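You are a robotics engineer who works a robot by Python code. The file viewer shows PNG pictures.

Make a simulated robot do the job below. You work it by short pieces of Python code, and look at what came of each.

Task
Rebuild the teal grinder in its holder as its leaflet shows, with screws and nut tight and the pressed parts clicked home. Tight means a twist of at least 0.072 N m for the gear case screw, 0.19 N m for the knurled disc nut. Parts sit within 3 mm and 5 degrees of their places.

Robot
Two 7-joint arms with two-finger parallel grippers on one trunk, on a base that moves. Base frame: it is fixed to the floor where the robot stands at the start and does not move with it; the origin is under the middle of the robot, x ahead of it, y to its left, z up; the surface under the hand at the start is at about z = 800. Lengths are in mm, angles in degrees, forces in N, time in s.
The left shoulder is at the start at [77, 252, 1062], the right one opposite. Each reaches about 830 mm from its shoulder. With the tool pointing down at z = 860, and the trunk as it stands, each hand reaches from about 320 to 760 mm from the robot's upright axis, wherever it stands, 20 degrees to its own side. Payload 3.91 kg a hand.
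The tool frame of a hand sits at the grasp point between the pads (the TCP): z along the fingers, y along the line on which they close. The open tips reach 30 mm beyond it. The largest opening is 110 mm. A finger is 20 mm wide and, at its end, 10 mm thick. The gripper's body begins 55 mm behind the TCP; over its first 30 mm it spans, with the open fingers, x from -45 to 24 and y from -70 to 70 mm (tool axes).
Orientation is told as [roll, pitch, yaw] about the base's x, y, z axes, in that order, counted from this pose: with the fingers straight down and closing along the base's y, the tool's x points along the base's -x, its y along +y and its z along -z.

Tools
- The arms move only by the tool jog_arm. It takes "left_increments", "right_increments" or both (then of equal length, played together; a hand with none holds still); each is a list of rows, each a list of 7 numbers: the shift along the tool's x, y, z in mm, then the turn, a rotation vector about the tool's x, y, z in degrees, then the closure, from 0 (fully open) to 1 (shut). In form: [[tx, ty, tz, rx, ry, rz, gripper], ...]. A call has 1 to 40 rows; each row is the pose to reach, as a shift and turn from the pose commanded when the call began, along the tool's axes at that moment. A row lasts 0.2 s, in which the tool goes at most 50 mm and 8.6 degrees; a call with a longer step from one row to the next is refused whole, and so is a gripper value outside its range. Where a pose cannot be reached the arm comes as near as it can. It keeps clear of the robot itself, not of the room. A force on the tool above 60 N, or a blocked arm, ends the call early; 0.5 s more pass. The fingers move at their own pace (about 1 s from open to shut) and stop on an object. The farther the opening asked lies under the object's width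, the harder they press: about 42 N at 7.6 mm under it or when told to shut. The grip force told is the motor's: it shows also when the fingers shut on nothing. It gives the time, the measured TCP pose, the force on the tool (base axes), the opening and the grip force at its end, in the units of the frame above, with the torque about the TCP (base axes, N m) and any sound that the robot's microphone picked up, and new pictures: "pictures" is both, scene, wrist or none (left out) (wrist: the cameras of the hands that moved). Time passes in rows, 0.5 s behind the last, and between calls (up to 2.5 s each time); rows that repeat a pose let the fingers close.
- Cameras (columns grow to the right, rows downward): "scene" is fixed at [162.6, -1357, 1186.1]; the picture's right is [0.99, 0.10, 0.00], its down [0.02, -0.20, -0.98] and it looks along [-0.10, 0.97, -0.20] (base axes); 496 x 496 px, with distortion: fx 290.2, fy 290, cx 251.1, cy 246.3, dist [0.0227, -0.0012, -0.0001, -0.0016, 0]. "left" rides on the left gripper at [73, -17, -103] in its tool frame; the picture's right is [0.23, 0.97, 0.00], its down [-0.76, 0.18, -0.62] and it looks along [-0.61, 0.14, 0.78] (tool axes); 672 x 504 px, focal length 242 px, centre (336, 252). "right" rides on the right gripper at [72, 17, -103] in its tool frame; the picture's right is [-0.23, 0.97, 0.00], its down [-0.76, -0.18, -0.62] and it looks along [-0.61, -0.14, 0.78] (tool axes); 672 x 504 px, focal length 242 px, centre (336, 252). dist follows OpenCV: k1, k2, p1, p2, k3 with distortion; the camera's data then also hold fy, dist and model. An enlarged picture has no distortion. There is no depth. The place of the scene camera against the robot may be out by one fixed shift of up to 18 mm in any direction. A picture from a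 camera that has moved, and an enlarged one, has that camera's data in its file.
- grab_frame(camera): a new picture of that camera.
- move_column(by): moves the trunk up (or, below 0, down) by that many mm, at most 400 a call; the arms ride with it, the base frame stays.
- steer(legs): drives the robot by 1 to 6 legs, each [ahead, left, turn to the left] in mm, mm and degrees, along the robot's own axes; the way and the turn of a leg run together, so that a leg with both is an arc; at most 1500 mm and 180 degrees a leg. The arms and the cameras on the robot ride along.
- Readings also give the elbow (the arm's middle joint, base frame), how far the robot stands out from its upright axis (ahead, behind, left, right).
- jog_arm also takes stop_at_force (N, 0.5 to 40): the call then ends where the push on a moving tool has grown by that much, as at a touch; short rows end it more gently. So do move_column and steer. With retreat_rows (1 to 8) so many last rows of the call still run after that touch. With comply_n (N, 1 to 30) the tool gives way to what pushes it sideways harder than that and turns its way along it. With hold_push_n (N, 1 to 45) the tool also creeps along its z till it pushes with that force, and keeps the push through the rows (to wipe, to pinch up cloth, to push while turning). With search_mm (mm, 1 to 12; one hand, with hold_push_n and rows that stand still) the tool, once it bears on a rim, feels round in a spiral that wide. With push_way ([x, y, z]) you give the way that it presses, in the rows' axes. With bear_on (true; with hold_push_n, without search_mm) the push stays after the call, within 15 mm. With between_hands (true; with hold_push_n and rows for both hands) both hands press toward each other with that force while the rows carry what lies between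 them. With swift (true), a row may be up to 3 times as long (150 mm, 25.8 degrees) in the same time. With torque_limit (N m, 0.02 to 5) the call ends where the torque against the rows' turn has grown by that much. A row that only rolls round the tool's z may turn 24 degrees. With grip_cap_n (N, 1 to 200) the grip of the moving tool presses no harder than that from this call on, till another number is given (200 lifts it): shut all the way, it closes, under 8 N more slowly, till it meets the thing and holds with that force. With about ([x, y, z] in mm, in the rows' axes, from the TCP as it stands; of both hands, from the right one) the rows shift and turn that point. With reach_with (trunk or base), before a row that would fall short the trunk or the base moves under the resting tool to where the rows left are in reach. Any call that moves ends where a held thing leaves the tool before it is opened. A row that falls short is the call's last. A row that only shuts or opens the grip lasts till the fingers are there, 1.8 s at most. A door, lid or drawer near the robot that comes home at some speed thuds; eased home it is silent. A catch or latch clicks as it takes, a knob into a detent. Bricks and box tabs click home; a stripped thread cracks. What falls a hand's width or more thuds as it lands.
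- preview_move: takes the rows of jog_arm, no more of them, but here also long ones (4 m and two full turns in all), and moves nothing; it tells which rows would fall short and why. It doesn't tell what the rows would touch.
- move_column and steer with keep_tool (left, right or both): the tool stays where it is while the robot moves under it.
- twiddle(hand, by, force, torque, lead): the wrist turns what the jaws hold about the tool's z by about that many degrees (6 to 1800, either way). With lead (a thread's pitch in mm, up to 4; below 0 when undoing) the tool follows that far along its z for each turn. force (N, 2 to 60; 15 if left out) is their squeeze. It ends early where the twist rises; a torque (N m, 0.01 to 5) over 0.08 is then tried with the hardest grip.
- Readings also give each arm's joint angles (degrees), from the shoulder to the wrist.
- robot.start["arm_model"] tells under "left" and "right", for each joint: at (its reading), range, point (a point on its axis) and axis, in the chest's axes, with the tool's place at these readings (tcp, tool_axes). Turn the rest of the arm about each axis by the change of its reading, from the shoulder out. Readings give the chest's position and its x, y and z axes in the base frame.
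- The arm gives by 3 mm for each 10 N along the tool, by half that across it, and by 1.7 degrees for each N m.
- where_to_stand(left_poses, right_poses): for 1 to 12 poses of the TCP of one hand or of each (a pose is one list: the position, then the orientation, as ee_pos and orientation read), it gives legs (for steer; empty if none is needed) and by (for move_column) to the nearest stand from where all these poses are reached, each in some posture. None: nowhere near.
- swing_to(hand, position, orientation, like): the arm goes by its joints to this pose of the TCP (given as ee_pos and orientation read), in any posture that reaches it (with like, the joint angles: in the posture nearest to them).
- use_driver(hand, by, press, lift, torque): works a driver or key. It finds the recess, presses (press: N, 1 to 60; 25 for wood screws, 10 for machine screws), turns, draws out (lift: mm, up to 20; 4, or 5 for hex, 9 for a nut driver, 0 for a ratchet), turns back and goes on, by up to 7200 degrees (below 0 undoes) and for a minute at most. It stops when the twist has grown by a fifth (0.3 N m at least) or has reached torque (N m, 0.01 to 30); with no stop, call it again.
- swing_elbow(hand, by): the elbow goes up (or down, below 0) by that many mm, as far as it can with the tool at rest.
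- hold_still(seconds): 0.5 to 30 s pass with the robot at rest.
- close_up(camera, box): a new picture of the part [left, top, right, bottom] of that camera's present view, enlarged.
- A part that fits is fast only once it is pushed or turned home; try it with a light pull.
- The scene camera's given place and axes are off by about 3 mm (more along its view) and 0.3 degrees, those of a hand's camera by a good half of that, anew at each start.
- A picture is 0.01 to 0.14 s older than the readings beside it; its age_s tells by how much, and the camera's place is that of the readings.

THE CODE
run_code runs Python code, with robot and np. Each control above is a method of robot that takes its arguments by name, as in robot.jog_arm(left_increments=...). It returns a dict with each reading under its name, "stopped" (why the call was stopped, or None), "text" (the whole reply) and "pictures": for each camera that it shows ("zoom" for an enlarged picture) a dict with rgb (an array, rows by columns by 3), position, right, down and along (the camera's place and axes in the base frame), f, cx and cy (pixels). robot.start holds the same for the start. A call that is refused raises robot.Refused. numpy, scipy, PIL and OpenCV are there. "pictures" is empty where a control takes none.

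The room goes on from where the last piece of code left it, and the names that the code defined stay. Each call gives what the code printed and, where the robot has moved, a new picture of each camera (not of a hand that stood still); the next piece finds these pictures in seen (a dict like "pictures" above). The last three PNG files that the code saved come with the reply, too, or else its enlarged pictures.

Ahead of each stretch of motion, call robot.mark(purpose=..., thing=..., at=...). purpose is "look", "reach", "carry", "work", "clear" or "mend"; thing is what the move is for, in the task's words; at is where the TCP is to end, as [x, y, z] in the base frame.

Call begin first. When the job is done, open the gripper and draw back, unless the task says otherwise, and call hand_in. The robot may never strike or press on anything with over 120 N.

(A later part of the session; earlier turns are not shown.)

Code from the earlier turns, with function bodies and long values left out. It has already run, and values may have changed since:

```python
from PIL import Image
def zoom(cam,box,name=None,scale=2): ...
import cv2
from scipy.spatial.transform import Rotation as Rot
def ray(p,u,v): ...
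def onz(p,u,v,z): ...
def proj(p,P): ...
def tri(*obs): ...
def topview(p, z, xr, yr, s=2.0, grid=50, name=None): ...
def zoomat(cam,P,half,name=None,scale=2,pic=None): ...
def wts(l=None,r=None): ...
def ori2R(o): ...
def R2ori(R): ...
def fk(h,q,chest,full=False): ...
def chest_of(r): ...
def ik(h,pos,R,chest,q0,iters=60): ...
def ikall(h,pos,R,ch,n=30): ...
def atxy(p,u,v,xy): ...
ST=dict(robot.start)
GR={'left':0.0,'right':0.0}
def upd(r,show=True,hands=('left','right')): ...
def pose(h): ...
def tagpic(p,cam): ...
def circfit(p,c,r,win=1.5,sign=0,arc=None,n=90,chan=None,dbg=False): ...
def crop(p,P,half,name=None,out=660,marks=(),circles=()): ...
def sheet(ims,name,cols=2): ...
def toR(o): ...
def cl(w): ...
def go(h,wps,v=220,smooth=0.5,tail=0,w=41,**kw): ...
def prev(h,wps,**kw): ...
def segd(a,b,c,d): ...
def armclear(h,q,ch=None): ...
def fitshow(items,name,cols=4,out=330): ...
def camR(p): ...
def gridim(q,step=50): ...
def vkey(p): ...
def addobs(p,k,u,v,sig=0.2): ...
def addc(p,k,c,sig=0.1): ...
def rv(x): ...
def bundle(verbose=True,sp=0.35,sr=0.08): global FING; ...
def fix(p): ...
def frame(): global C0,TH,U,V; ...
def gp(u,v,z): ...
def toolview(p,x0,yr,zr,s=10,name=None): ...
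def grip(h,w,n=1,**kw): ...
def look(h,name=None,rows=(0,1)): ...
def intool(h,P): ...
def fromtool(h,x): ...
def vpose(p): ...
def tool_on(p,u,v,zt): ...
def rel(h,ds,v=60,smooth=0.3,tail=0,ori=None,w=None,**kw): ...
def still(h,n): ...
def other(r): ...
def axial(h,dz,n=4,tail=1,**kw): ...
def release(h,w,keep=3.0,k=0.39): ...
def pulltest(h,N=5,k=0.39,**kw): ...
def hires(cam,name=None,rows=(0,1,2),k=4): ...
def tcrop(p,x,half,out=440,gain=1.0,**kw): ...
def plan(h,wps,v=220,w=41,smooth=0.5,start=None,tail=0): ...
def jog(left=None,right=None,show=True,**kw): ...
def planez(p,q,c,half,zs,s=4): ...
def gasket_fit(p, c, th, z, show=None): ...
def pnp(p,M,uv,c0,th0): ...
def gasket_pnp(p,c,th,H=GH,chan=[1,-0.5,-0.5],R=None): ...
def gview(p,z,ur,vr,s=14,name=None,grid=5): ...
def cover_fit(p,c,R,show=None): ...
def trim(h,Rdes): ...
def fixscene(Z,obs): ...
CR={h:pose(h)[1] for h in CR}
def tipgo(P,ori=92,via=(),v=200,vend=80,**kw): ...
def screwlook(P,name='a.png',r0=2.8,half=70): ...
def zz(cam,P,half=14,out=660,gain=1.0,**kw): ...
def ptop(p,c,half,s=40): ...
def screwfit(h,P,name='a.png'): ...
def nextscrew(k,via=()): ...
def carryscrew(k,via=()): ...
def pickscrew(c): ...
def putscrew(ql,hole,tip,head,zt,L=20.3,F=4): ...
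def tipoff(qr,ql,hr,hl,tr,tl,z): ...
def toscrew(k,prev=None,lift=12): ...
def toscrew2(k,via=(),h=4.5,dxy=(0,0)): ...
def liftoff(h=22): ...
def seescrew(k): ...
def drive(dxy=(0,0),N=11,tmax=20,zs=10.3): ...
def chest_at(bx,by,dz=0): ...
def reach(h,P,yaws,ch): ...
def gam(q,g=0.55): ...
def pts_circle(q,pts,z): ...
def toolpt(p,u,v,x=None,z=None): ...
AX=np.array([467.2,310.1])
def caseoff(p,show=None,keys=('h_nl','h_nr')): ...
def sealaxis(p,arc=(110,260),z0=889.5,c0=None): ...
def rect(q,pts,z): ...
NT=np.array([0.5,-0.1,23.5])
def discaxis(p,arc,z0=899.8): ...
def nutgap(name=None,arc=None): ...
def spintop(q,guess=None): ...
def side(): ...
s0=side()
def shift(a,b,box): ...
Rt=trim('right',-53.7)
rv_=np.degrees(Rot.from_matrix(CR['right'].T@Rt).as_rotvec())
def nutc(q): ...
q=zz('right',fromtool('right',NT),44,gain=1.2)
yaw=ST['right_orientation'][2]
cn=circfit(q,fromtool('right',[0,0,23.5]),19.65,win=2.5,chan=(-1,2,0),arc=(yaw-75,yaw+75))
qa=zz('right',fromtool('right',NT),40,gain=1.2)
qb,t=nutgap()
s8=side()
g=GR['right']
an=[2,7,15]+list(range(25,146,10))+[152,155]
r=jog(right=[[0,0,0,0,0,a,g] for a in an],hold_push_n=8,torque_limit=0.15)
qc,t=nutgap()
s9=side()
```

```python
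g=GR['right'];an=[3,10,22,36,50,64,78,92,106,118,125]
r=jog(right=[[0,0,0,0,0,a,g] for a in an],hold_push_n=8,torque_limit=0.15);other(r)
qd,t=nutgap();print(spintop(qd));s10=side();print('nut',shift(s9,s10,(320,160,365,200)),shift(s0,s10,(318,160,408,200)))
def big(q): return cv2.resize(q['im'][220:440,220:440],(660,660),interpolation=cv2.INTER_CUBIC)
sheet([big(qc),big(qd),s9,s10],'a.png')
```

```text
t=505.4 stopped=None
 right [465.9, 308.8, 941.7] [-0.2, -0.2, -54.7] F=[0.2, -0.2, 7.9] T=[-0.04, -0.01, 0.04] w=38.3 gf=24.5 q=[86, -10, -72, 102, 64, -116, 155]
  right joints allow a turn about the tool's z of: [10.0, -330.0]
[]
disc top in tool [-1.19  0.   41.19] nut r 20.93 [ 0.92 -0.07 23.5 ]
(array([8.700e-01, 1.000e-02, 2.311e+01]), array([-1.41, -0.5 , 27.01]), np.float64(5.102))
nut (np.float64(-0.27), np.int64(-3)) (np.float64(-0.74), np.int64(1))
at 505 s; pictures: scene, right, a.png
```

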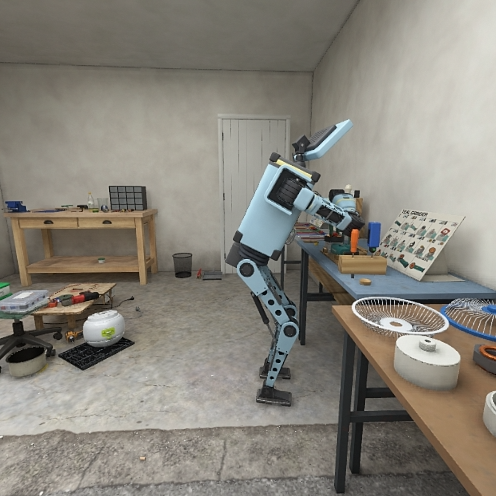

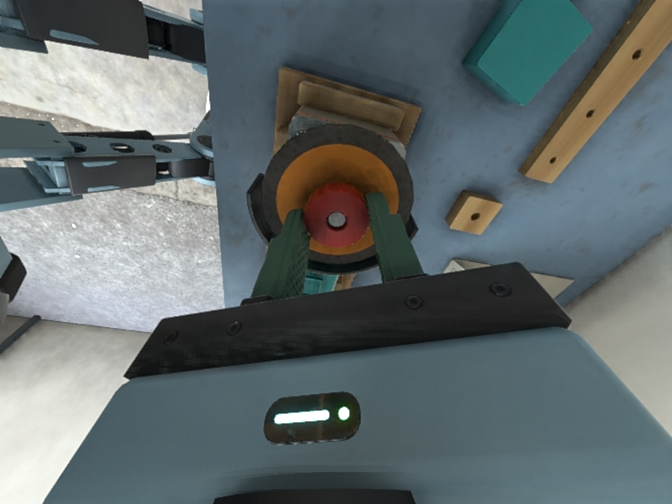

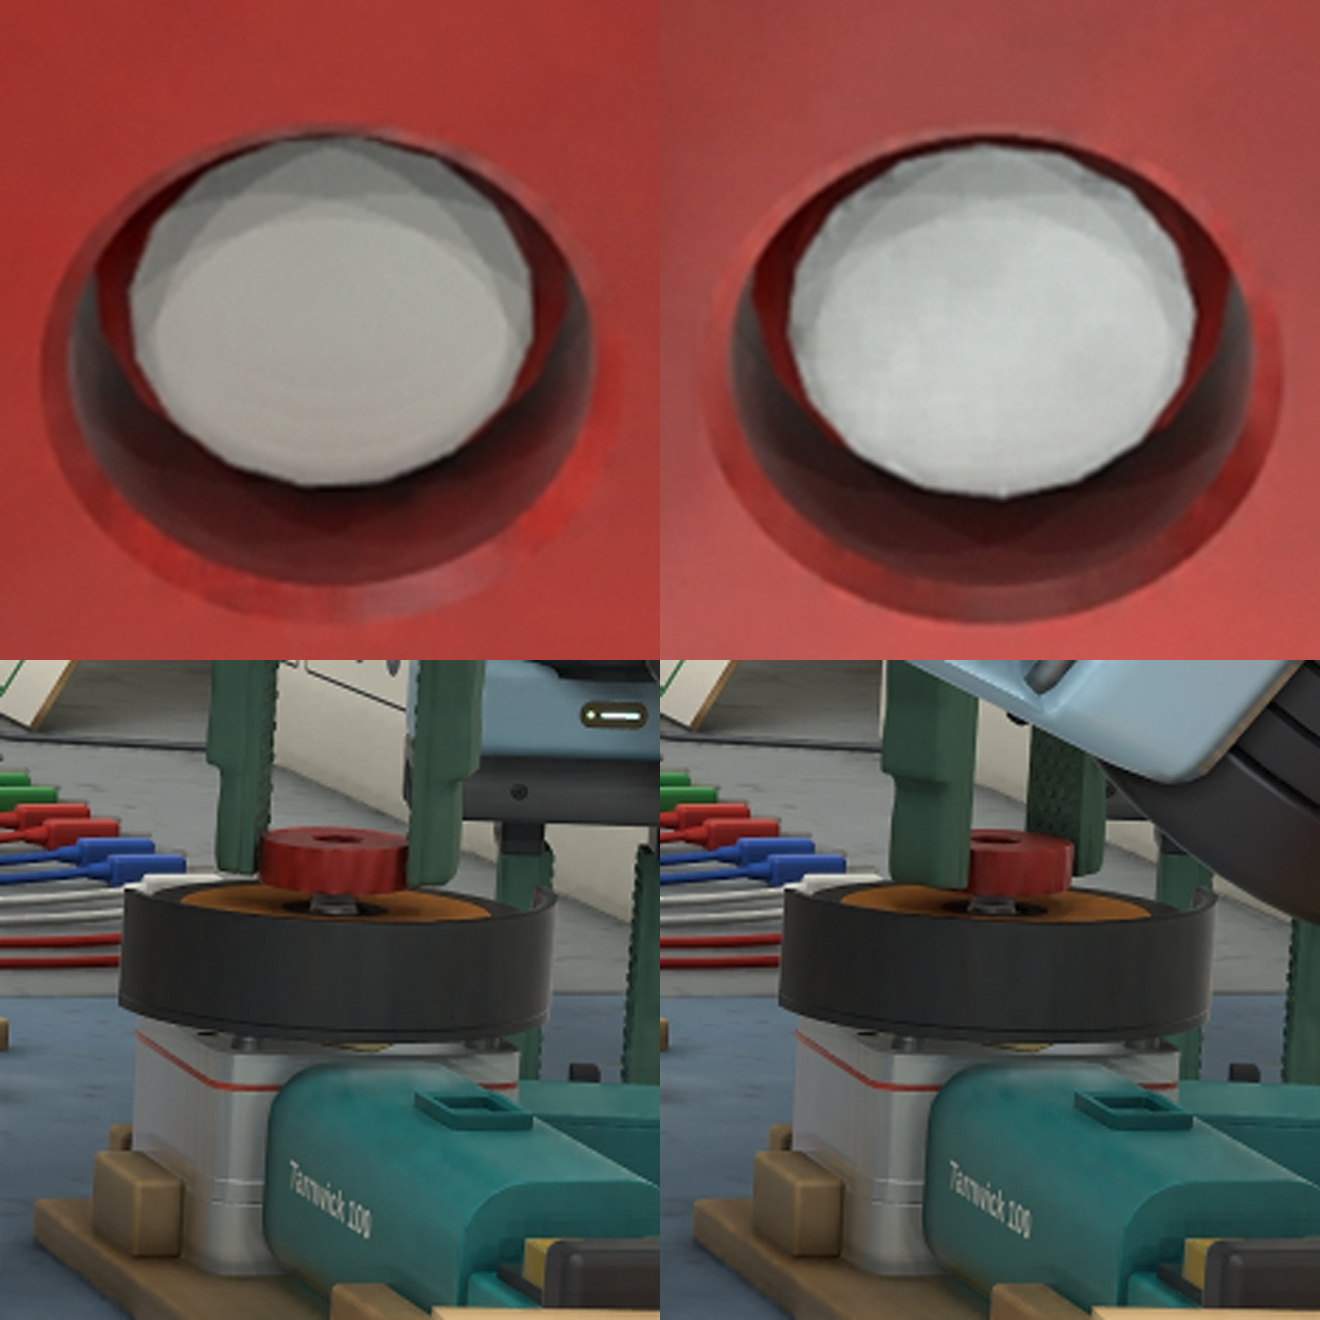

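```python
print(ST['right_elbow'],armclear('right',np.array(ST['right_joint angles'])))
zs=robot.close_up(camera='scene',box=[305,180,405,280])['pictures']['zoom'];Image.fromarray(cv2.resize(zs['rgb'],(900,900),interpolation=cv2.INTER_CUBIC)).save('a.png')
```

```text
[490.0, 28.4, 1008.5] ([111, 79], array([ 490.,   29., 1007.]), array([ 466.,  311., 1131.]))
at 505 s; pictures: a.png
```

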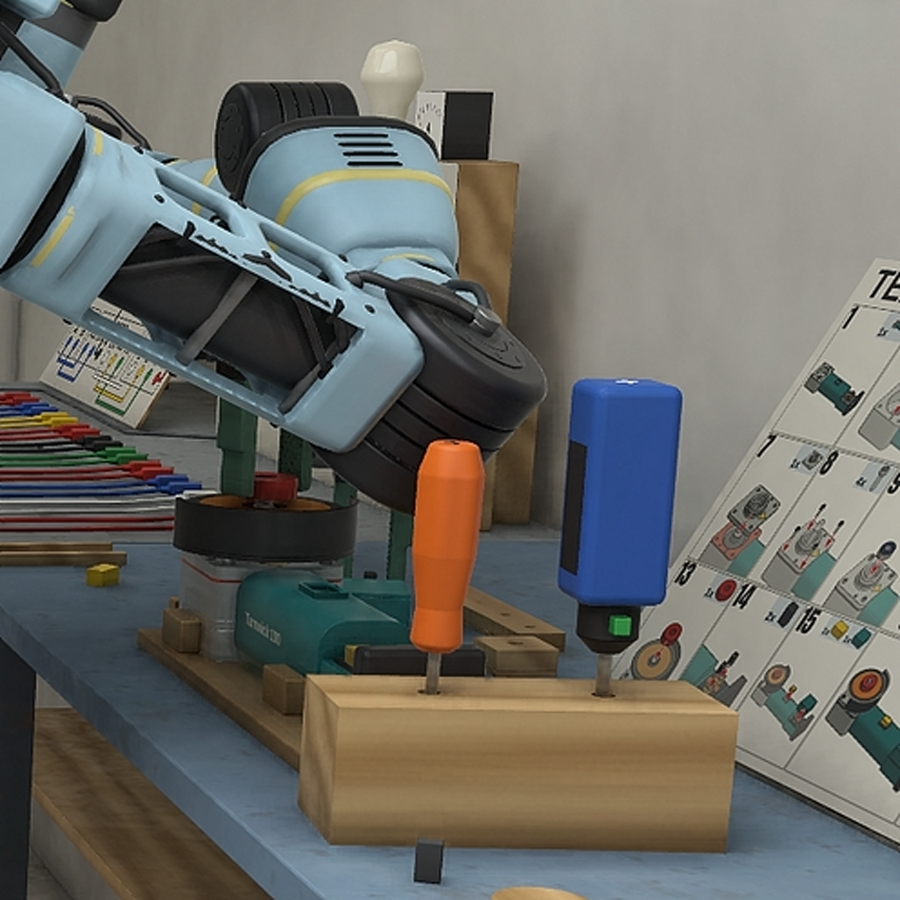

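```python
robot.mark(purpose='work',thing='knurled disc nut',at=(pose('right')[0]+[0,0,-5]).tolist())
r=release('right',48,keep=0.5)
r=upd(robot.swing_elbow(hand='right',by=170),hands=('right',));other(r);CR['right']=pose('right')[1];print(ST['right_elbow'])
q=zz('right',fromtool('right',NT),44,gain=1.2);yaw=ST['right_orientation'][2]
cn=circfit(q,fromtool('right',[0,0,22.5]),19.65,win=2.5,chan=(-1,2,0),arc=(yaw-75,yaw+75));print(cn,intool('right',cn[0]));print(spintop(q,fromtool('right',[0,0,25])));gridim(q,110);sheet([q,side()],'a.png')
```

```text
t=506.1 stopped=None
 right [467.0, 310.6, 942.0] [-0.1, -0.3, -54.8] F=[-0.3, 0.3, 1.1] T=[-0.01, 0.0, 0.0] w=48.4 gf=0.1 q=[88, -9, -73, 102, 66, -114, 156]
  right joints allow a turn about the tool's z of: [10.0, -330.0]
[]
t=507.6 stopped=None
 right [466.8, 310.9, 942.0] [0.0, -0.4, -54.9] F=[0.2, -0.5, -0.2] T=[-0.03, 0.01, 0.0] w=48.4 gf=0.1 q=[121, -7, -99, 101, 94, -80, 162]
[]
[524.7, 17.1, 1189.8]
(array([466.86635253, 309.78547931, 919.50054831]), np.float64(19.764968921430214), 0.029267669903771568) [-0.79290016 -0.58656894 22.50553558]
(array([ 0.55, -0.28, 22.95]), array([-0.66, -0.56, 25.  ]), np.float64(5.03))
at 508 s; pictures: scene, right, a.png
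```

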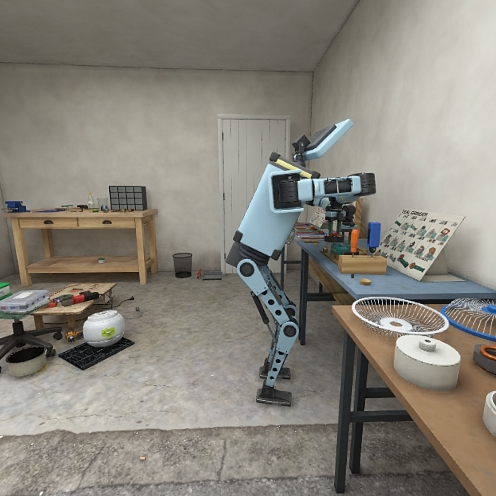

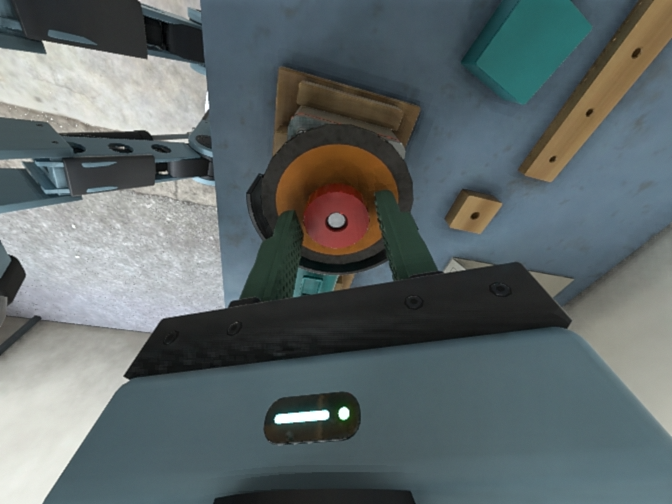

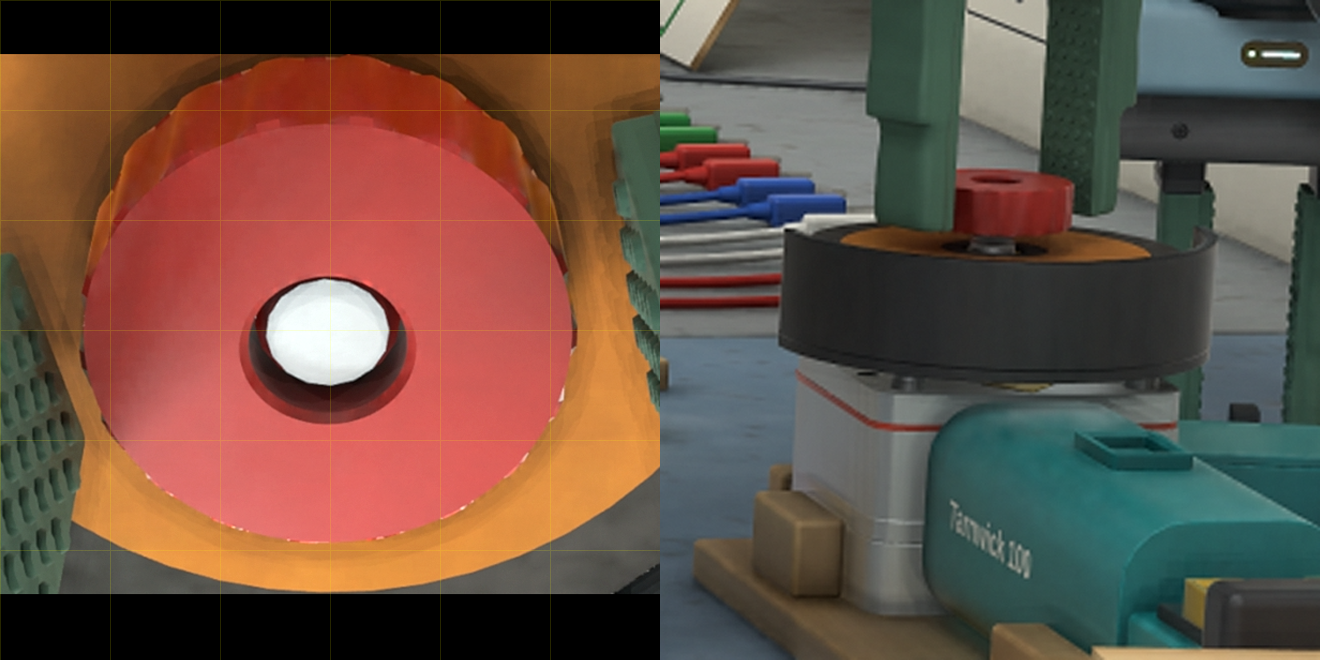

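```python
g=cl(47);Rt=trim('right',-54.9);rv_=np.degrees(Rot.from_matrix(CR['right'].T@Rt).as_rotvec())
r=jog(right=[[-0.3*f,-0.5*f,-1.2*f,*(rv_*f).round(3).tolist(),g] for f in(.6,1)],show=False,grip_cap_n=200)
r=upd(robot.twiddle(hand='right',by=1080,force=15,lead=1.5),hands=('right',));other(r);CR['right']=pose('right')[1];GR['right']=cl(r['right_gripper_width']);print(ST['right_elbow'])
q=zz('right',fromtool('right',NT),44,gain=1.2);yaw=ST['right_orientation'][2]
cn=circfit(q,fromtool('right',[0,0,22.9]),19.65,win=2.5,chan=(-1,2,0),arc=(yaw-75,yaw+75));print(cn,intool('right',cn[0]));gridim(q,110);s11=side();sheet([q,s11],'a.png')
```

```text
t=569.6 stopped=None
 right [465.6, 310.4, 943.7] [0.1, 0.2, -45.3] F=[0.0, -1.0, 0.1] T=[0.01, -0.01, -0.04] w=58.7 gf=0.0 q=[86, -9, -72, 102, 64, -115, 146]
  left_mean force: [-0.07, 0.29, 0.13]
  right_mean force: [0.14, 0.13, -0.06]
  fingers rolled: 890.0
  strokes: 6
['fingers rolled: 890.0', 'strokes: 6']
[489.0, 26.3, 1013.1]
(array([465.74982644, 309.75269517, 920.80017439]), np.float64(19.48168176587745), 0.029456098282531235) [-0.64542292 -0.38877773 22.89706849]
at 570 s; pictures: scene, right, a.png
```

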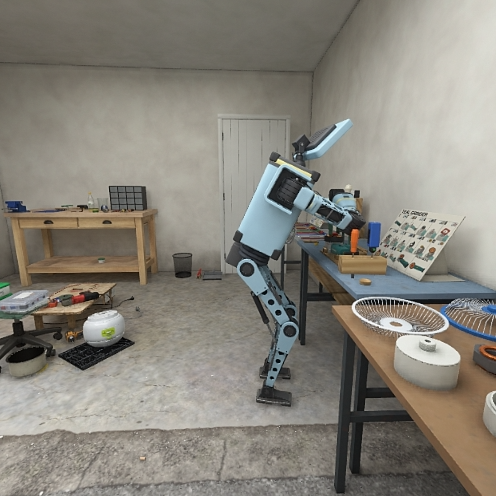

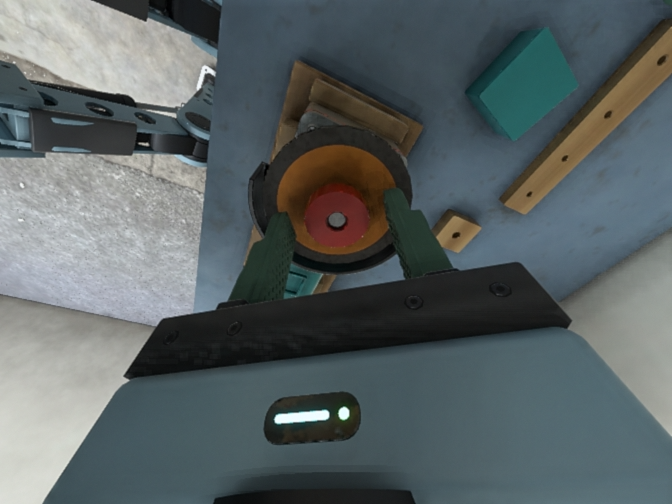

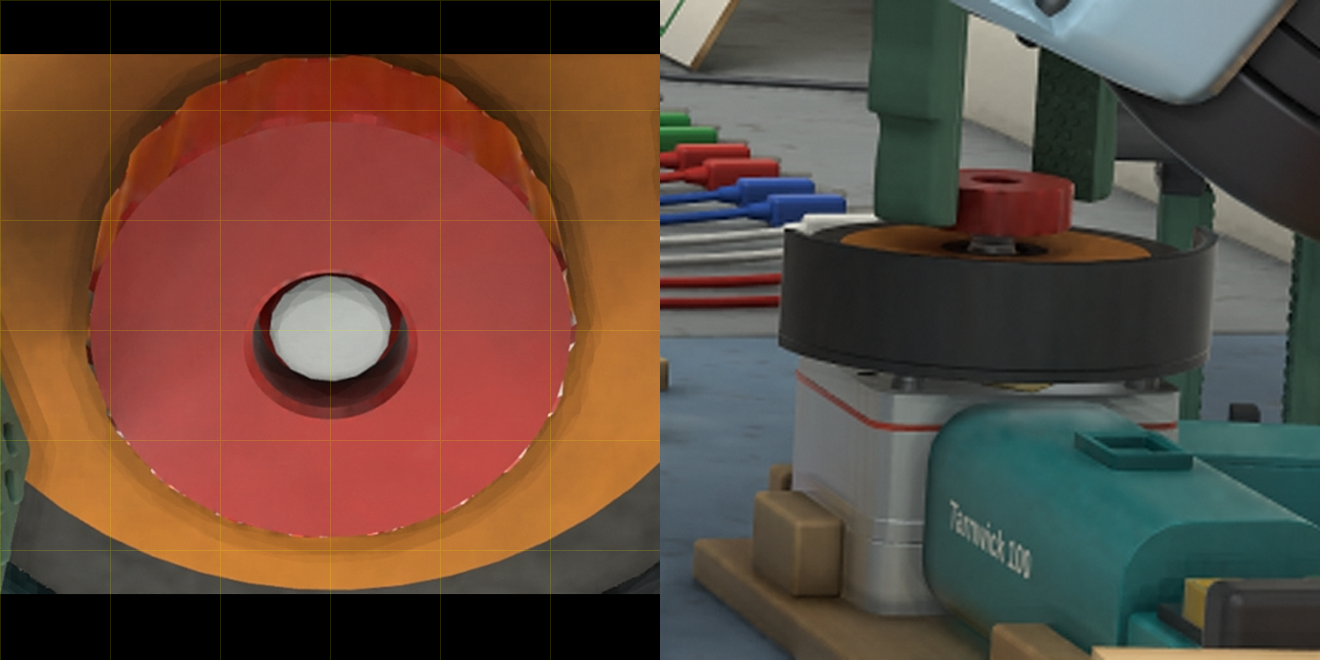

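```python
def brief(r,h='right'):
    print(r['time'],r['stopped'],r[h+'_ee_pos'],r[h+'_orientation'],r[h+'_contact_force'],r[h+'_torque'],r[h+'_gripper_width'],'elbow',r[h+'_elbow'][2],'q7',r[h+'_joint angles'][6],[l for l in r['text'].split('\n') if l.startswith('heard')])
def ramp(total,step=22):
    n=int(np.ceil(abs(total)/step))+2;w=np.ones(n);w[0]=w[-1]=0.3;w[1]=w[-2]=0.7;w=np.cumsum(w)/w.sum()*total
    assert np.abs(np.diff(np.r_[0,w])).max()<=24;return w.round(2).tolist()
def nutoff(zt=22.7):
    q=zz('right',fromtool('right',[0,0,zt]),44,gain=1.2);yaw=ST['right_orientation'][2]
    c,r,e=circfit(q,fromtool('right',[0,0,zt]),7.0,win=1.3,sign=0);cn=circfit(q,fromtool('right',[0,0,zt]),19.65,win=2.5,chan=(-1,2,0),arc=(yaw-75,yaw+75))
    return intool('right',cn[0]),cn[1],q
robot.mark(purpose='work',thing='knurled disc nut',at=(pose('right')[0]+[0,0,-6]).tolist())
r=upd(robot.swing_elbow(hand='right',by=185),show=False);brief(r);CR['right']=pose('right')[1]
a=-(ST['right_joint angles'][6]+150)
g=cl(48);r=jog(right=[[0,0,0,0,0,x,g] for x in ramp(a)],show=False);brief(r)
o,rr_,q=nutoff(23.5);print(o,rr_);gridim(q,110);sheet([q,side()],'a.png')
```

```text
571.4 None [465.6, 310.5, 943.9] [0.2, 0.2, -45.3] [-0.1, 0.1, -0.1] [-0.04, -0.01, -0.01] 58.7 elbow 1192.3 q7 152.7 []
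575.0 None [466.0, 310.6, 943.9] [-0.2, 0.2, -102.7] [0.1, -0.3, 0.3] [-0.01, 0.01, -0.03] 47.4 elbow 1171.1 q7 -149.8 []
[-1.11679430e+00  1.20102407e-02  2.34960597e+01] 19.658724211039114
at 575 s; pictures: scene, right, a.png
```

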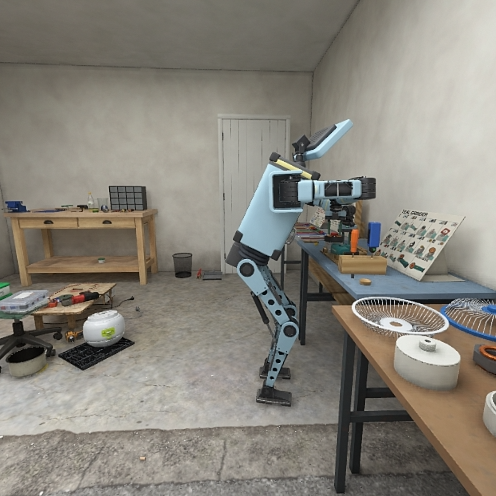

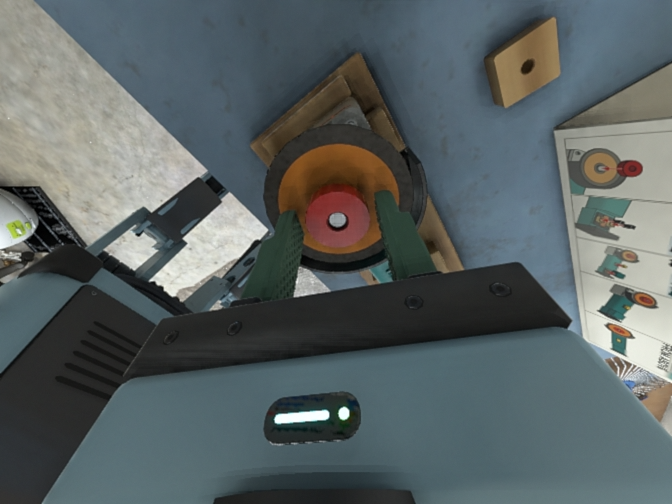

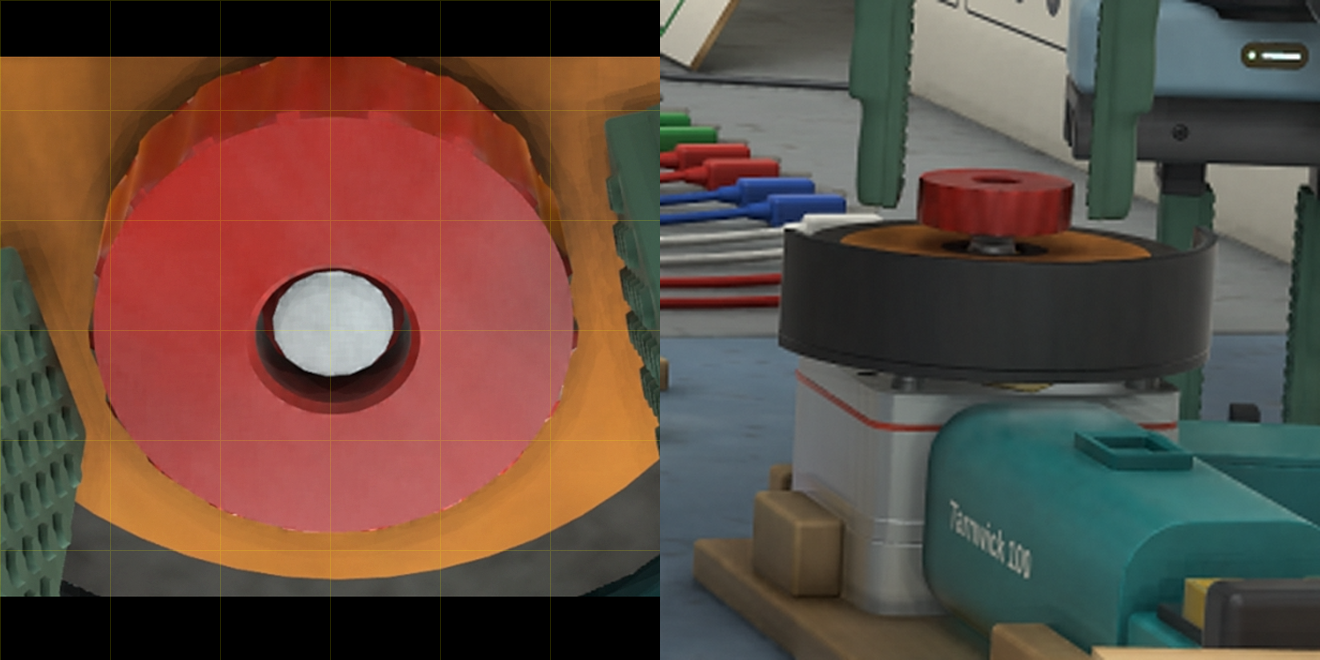

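```python
def takenut(cap=20,zt=23.3,dz=0):
    o,rr_,q=nutoff(zt);print(' nut at',o.round(2),round(rr_,2));assert np.abs(o[:2]).max()<3
    r=jog(right=[[o[0],o[1],dz,0,0,0,cl(44)],[o[0],o[1],dz,0,0,0,cl(28)]],grip_cap_n=cap,show=False);brief(r)
def stroke(a=270,N=8,step=22,**kw):
    g=GR['right'];r=jog(right=[[0,0,0,0,0,x,g] for x in [0]+ramp(a,step)],hold_push_n=N,show=False,**kw);brief(r);return r
def rollback(q7=-150,w=48):
    F=ST['right_contact_force'][2];dz=-max(F-0.3,0)*0.39;a=q7-ST['right_joint angles'][6]
    Rt=trim('right',ST['right_orientation'][2]);g=GR['right']
    rows=[[0,0,round(dz,2),0,0,0,g],[0,0,round(dz,2),0,0,0,cl(w)]]+[[0,0,round(dz,2),0,0,x,cl(w)] for x in ramp(a,23)]
    r=jog(right=rows,show=False);brief(r)
def gapnow():
    s=side();pr=look('right',None,rows=(0,1));a=ST['right_orientation'][2]+180
    D=discaxis(pr,(a-100,a+100));q=zz('right',fromtool('right',NT),44,gain=1.2)
    print(' disc in tool',intool('right',D[3]).round(2));return q,s
takenut();r=stroke(torque_limit=0.15)
q,s=gapnow();sheet([q,s],'a.png')
```

```text
nut at [-1.    0.03 23.3 ] 19.62
575.9 None [465.8, 309.8, 943.8] [-0.2, 0.2, -102.7] [0.3, 0.6, 0.4] [-0.01, -0.03, 0.0] 39.0 elbow 1169.6 q7 -149.6 []
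580.0 None [466.0, 309.3, 943.2] [0.4, 0.0, -12.5] [2.2, 0.4, 6.9] [-0.08, -0.01, 0.01] 38.9 elbow 1120.7 q7 120.0 []
 disc in tool [-1.84 -0.15 41.93]
at 580 s; pictures: scene, right, a.png
```

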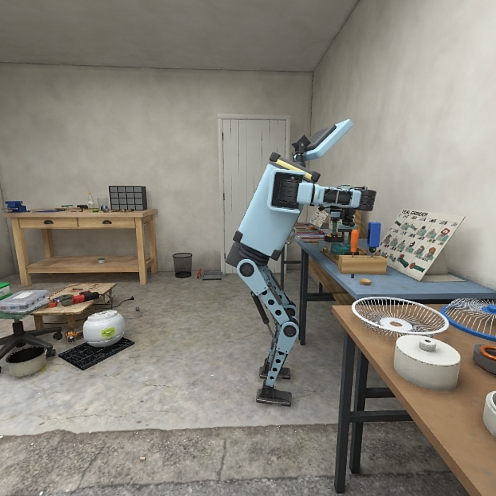

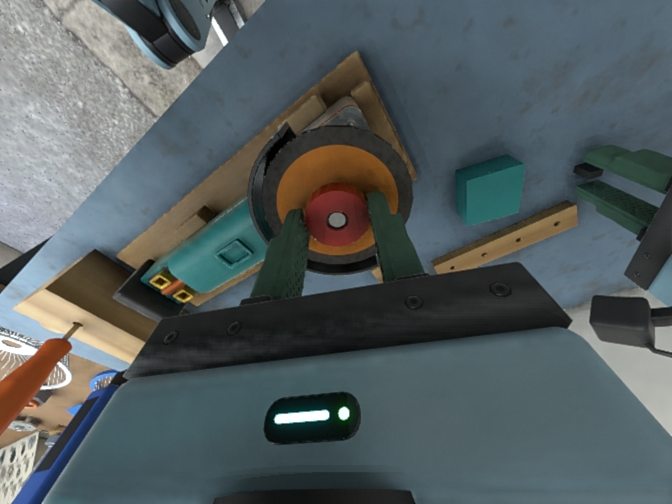

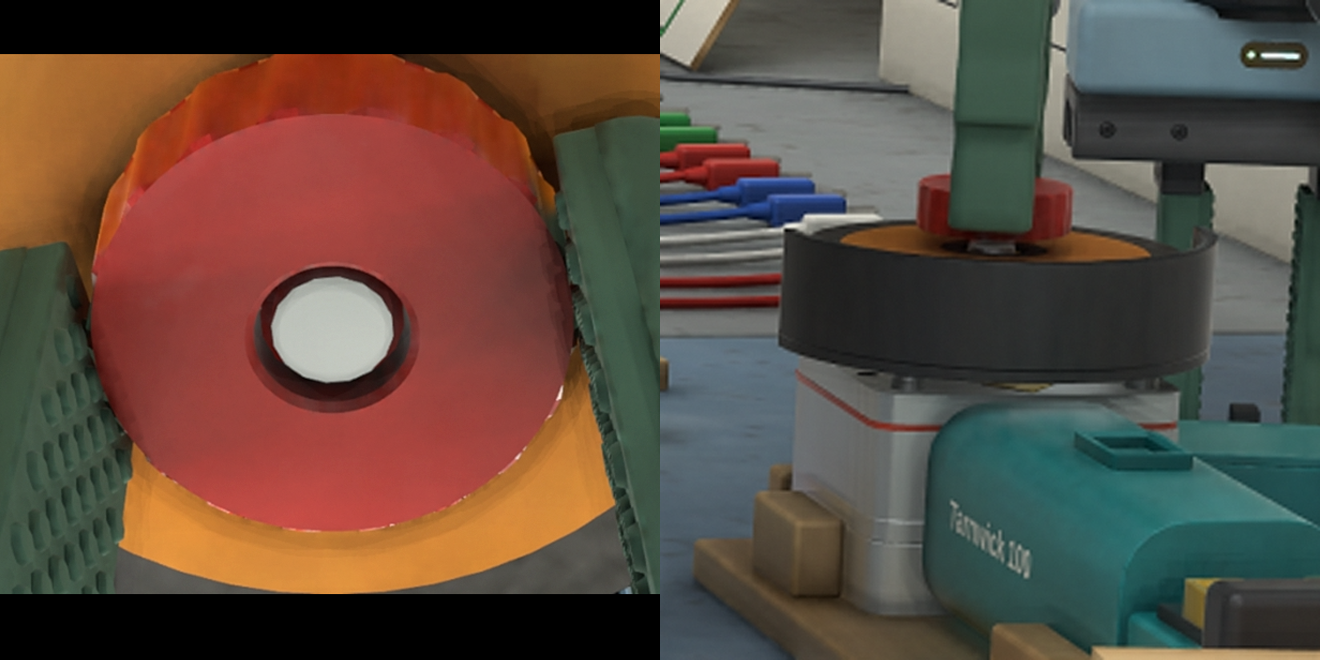

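```python
for i in range(4):
    rollback()
    if ST['right_elbow'][2]<1125:
        r=upd(robot.swing_elbow(hand='right',by=1190-ST['right_elbow'][2]),show=False);brief(r);CR['right']=pose('right')[1]
    takenut();r=stroke(torque_limit=0.15)
    if r['stopped'] or 'heard' in r['text']: break
q,s=gapnow();sheet([q,s],'a.png')
```

```text
583.8 None [465.9, 309.1, 942.7] [-0.5, 0.3, -102.6] [0.6, 0.0, 0.1] [0.0, 0.03, -0.04] 48.1 elbow 1148.6 q7 -149.8 []
 nut at [-0.13  0.04 23.3 ] 19.79
584.9 None [465.6, 309.9, 940.7] [-0.5, 0.3, -102.5] [0.9, 0.3, -0.4] [0.01, 0.03, -0.03] 38.9 elbow 1151.9 q7 -149.9 []
589.0 None [467.6, 309.6, 940.4] [0.6, 0.0, -12.5] [2.7, -0.1, 6.9] [-0.01, 0.0, 0.04] 39.1 elbow 1074.5 q7 118.1 []
592.7 None [466.2, 309.9, 939.7] [-0.1, 0.3, -104.5] [0.1, 0.2, -0.4] [0.0, -0.01, -0.02] 47.8 elbow 1136.1 q7 -147.8 []
 nut at [-0.89  0.39 23.29] 19.92
593.9 None [465.0, 308.4, 937.9] [-0.1, 0.3, -104.7] [-0.4, 0.1, 0.1] [0.01, 0.06, -0.01] 39.2 elbow 1134.7 q7 -147.5 []
598.0 None [466.4, 309.7, 938.6] [0.6, 0.1, -14.4] [1.3, 1.8, 6.7] [0.08, 0.0, 0.02] 39.2 elbow 1042.4 q7 118.1 []
601.7 None [465.5, 308.6, 937.1] [-0.1, 0.4, -106.4] [0.1, -0.6, 0.8] [-0.02, 0.01, -0.03] 48.0 elbow 1137.0 q7 -145.8 []
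 nut at [ 0.12  0.12 23.3 ] 20.13
602.7 None [465.1, 307.5, 936.2] [-0.1, 0.3, -106.5] [0.2, -0.6, 0.4] [0.03, 0.0, 0.03] 38.8 elbow 1136.9 q7 -145.8 []
606.8 None [467.2, 308.2, 935.0] [0.6, 0.3, -16.5] [1.3, 1.4, 6.7] [0.07, -0.1, 0.0] 38.5 elbow 1039.0 q7 119.8 []
610.5 None [465.3, 307.7, 934.2] [-0.2, 0.3, -106.3] [-0.6, 0.9, -0.4] [0.0, 0.02, 0.01] 47.5 elbow 1133.4 q7 -145.9 []
 nut at [-1.02 -0.06 23.29] 20.38
611.4 None [465.5, 306.0, 933.6] [-0.2, 0.3, -106.9] [0.0, -0.1, -0.9] [-0.02, 0.03, -0.01] 38.6 elbow 1135.2 q7 -145.4 []
617.4 None [466.7, 307.6, 934.6] [0.6, -0.2, -16.5] [6.4, -0.1, 10.1] [-0.07, -0.18, 0.07] 38.6 elbow 1034.9 q7 119.4 ['heard: pop']
 disc in tool [ 0.59 -0.83 33.1 ]
at 617 s; pictures: scene, right, a.png
```

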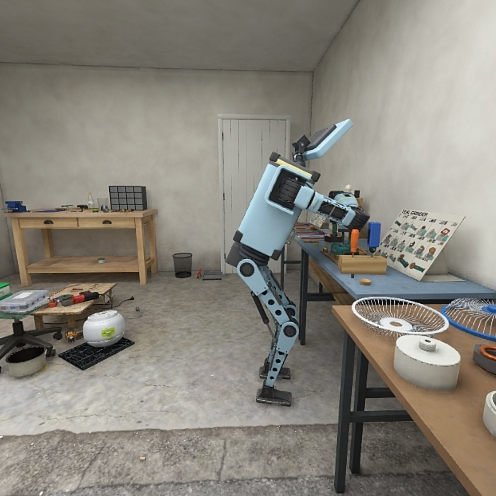

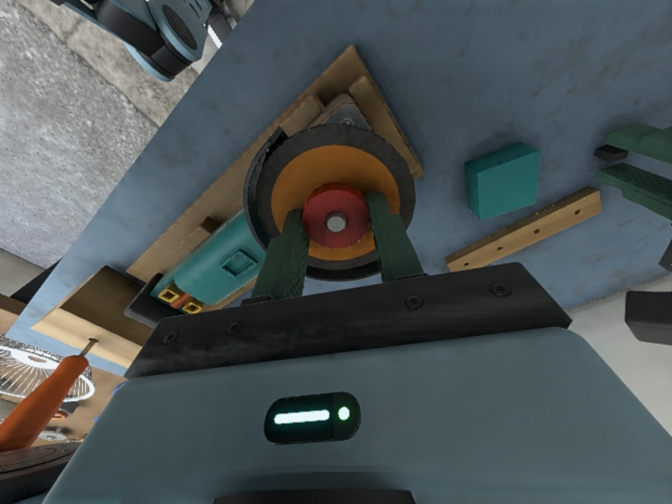

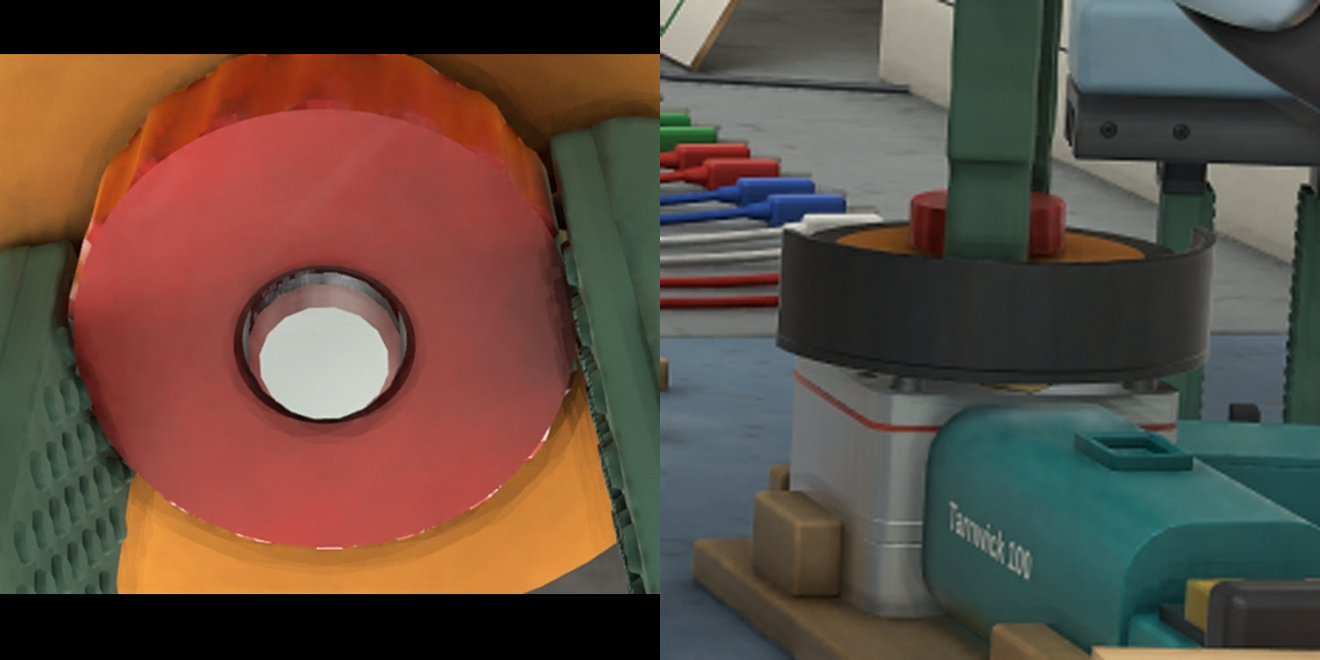

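```python
robot.mark(purpose='mend',thing='spindle',at=(pose('right')[0]+[0,0,25]).tolist())
g=GR['right'];Rt=trim('right',-16.5);rv_=np.degrees(Rot.from_matrix(CR['right'].T@Rt).as_rotvec()).round(3).tolist()
R=pose('right')[1];lat=(R.T@np.array([1.0,0,0])).round(2)
rows=[[lat[0],lat[1],-3.5,0,0,0,g],[lat[0],lat[1],-3.5,0,0,0,cl(50)]]+[[lat[0],lat[1],z,*rv_,cl(50)] for z in(-10,-20,-27,-29)]
r=jog(right=rows,show=False,grip_cap_n=200);brief(r)
r=upd(robot.swing_elbow(hand='right',by=1190-ST['right_elbow'][2]),show=False);brief(r);CR['right']=pose('right')[1]
pr=look('right','R34',rows=(0,1));s12=side();a=ST['right_orientation'][2]+180
D=discaxis(pr,(a-100,a+100));print('disc',D[3],intool('right',D[3]))
for n,b in(('disc L',(172,228,250,248)),('disc R',(440,228,500,254)),('guard',(115,300,250,385)),('case',(130,390,260,470))):print(n,shift(s0,s12,b))
q=gam(crop(pr,np.r_[AX,900],420,out=660,circles=[(D[3],40.5)]),0.75);gridim(q,110);sheet([q,zz('right',np.r_[AX,915],36),s0,s12],'a.png')
```

```text
619.2 None [464.3, 305.9, 958.6] [-0.2, 0.6, -16.5] [-0.4, 0.2, -0.3] [-0.03, -0.04, 0.0] 50.2 elbow 1081.0 q7 122.7 []
620.5 None [464.3, 305.7, 958.7] [-0.2, 0.6, -16.5] [-0.1, 1.5, -0.8] [0.01, 0.01, -0.02] 50.2 elbow 1183.6 q7 123.9 []
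disc [465.30928931 306.13511224 899.98476903] [-1.4589549   0.90875588 58.70035731]
disc L (np.float64(-0.17), np.int64(-3))
disc R (np.float64(-0.77), np.int64(-2))
guard (np.float64(-0.13), np.int64(-3))
case (np.float64(-0.18), np.int64(-2))
at 620 s; pictures: scene, right, a.png
```

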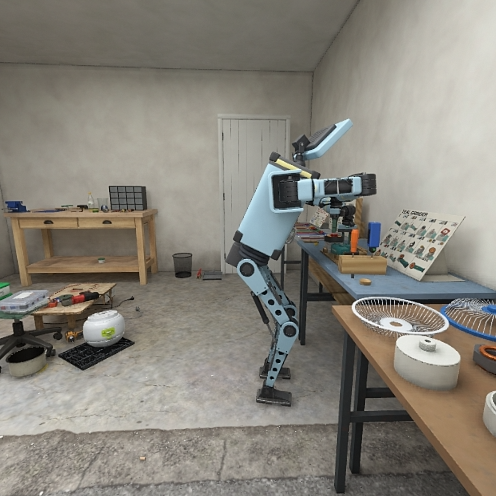

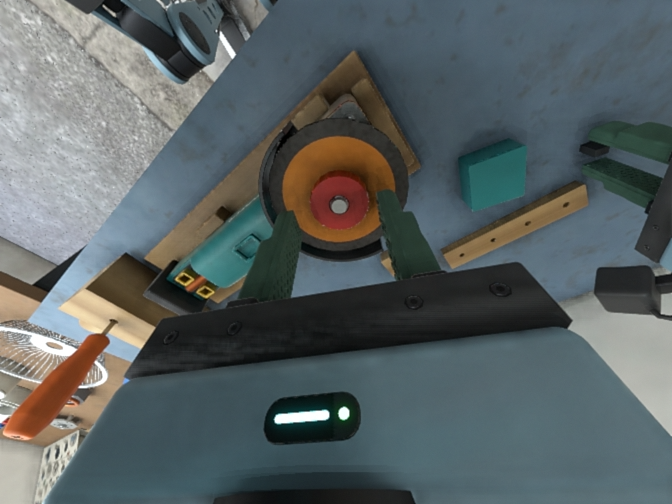

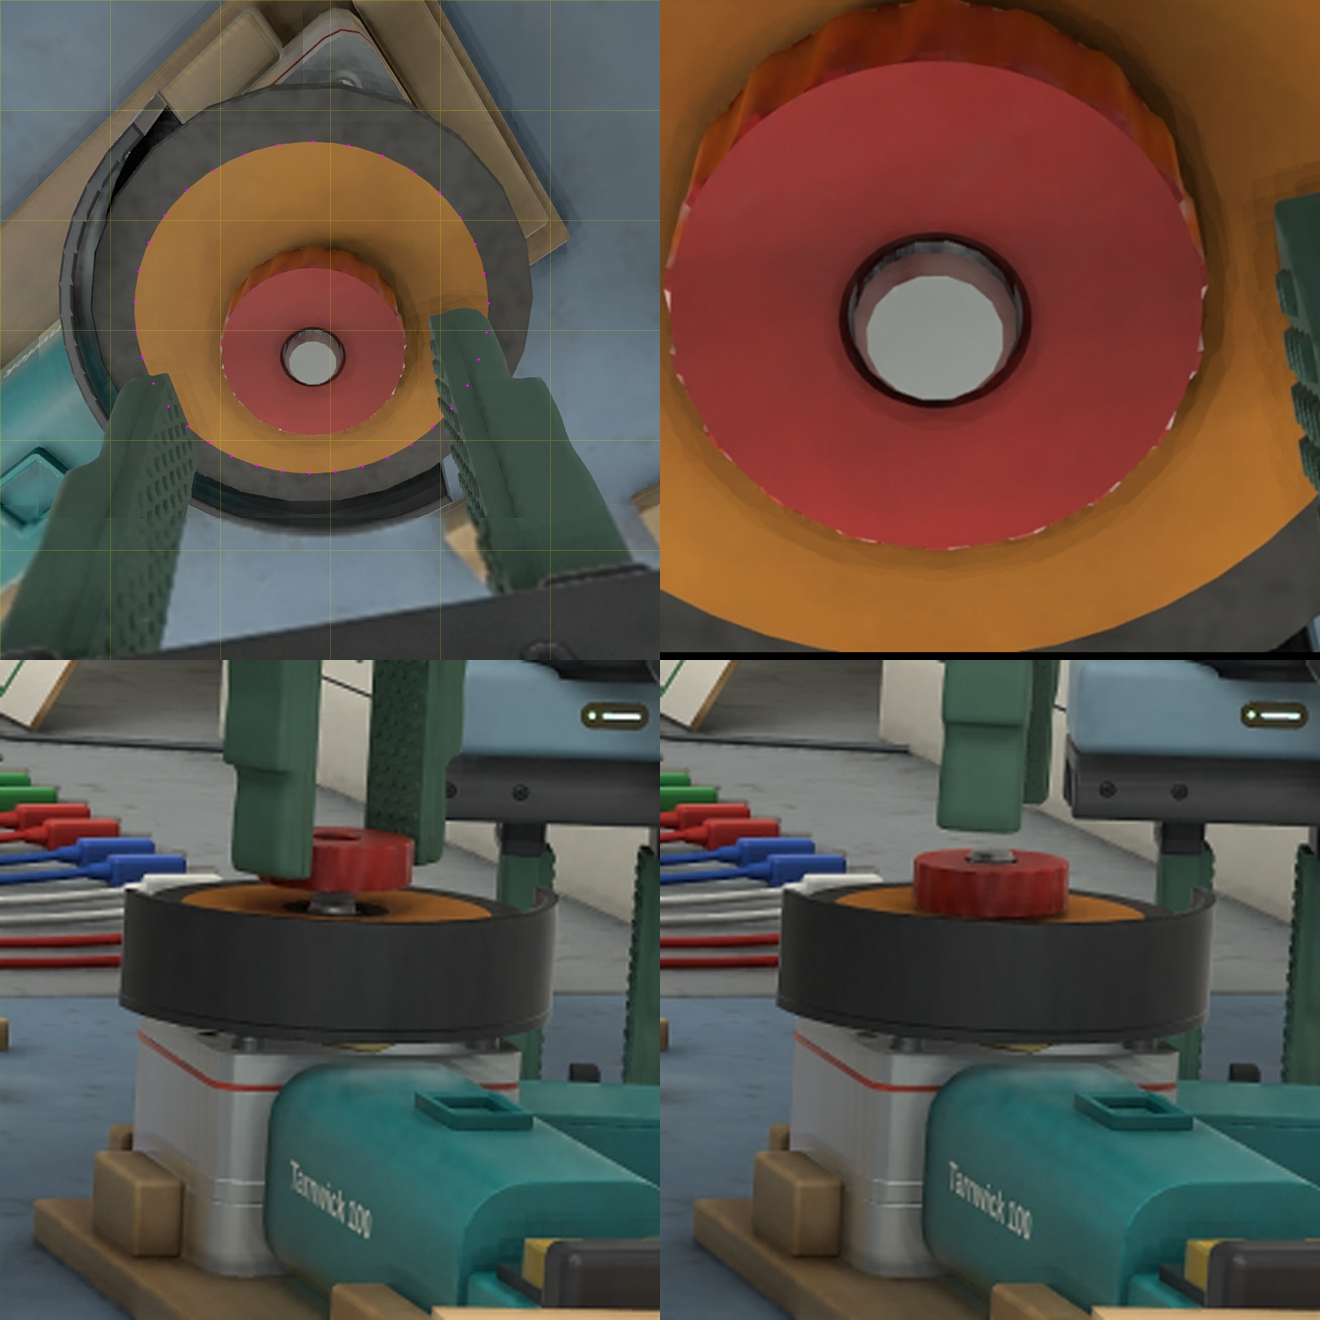

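```python
q=zz('right',np.r_[AX,915],36);X=onz(q,275,338,918.4);cs=circfit(q,X,4.95,win=0.8,sign=-1);o=q['position'];S=o+(cs[0]-o)*4.95/cs[1];print(cs,S)
d=intool('right',cs[0]);print(d)
robot.mark(purpose='mend',thing='spindle',at=[*cs[0][:2],950])
Rt=trim('right',-16.5);rv_=np.degrees(Rot.from_matrix(CR['right'].T@Rt).as_rotvec())
r=jog(right=[[d[0]*f,d[1]*f,3*f,*(rv_*f).round(3).tolist(),cl(w)] for f,w in((.4,32),(.8,15),(1,1))],show=False);brief(r)
r=jog(right=still('right',8),hold_push_n=15,show=False);brief(r)
s13=side();sheet([s12,s13],'a.png')
```

```text
(array([464.29457503, 307.01220498, 918.4       ]), np.float64(4.984333655343062), 0.0331545596103221) [463.83890181 307.26110631 919.39758464]
[-0.0441457   1.39729895 40.29711551]
621.3 None [466.1, 306.8, 956.8] [-0.1, 0.0, -16.5] [0.2, -0.3, -0.2] [0.0, 0.0, -0.02] 0.3 elbow 1181.8 q7 124.1 []
623.1 None [465.7, 308.5, 950.5] [0.2, 0.0, -16.7] [1.6, 0.1, 15.0] [0.02, -0.03, -0.01] 0.3 elbow 1177.8 q7 124.1 ['heard: snap']
at 623 s; pictures: scene, right, a.png
```

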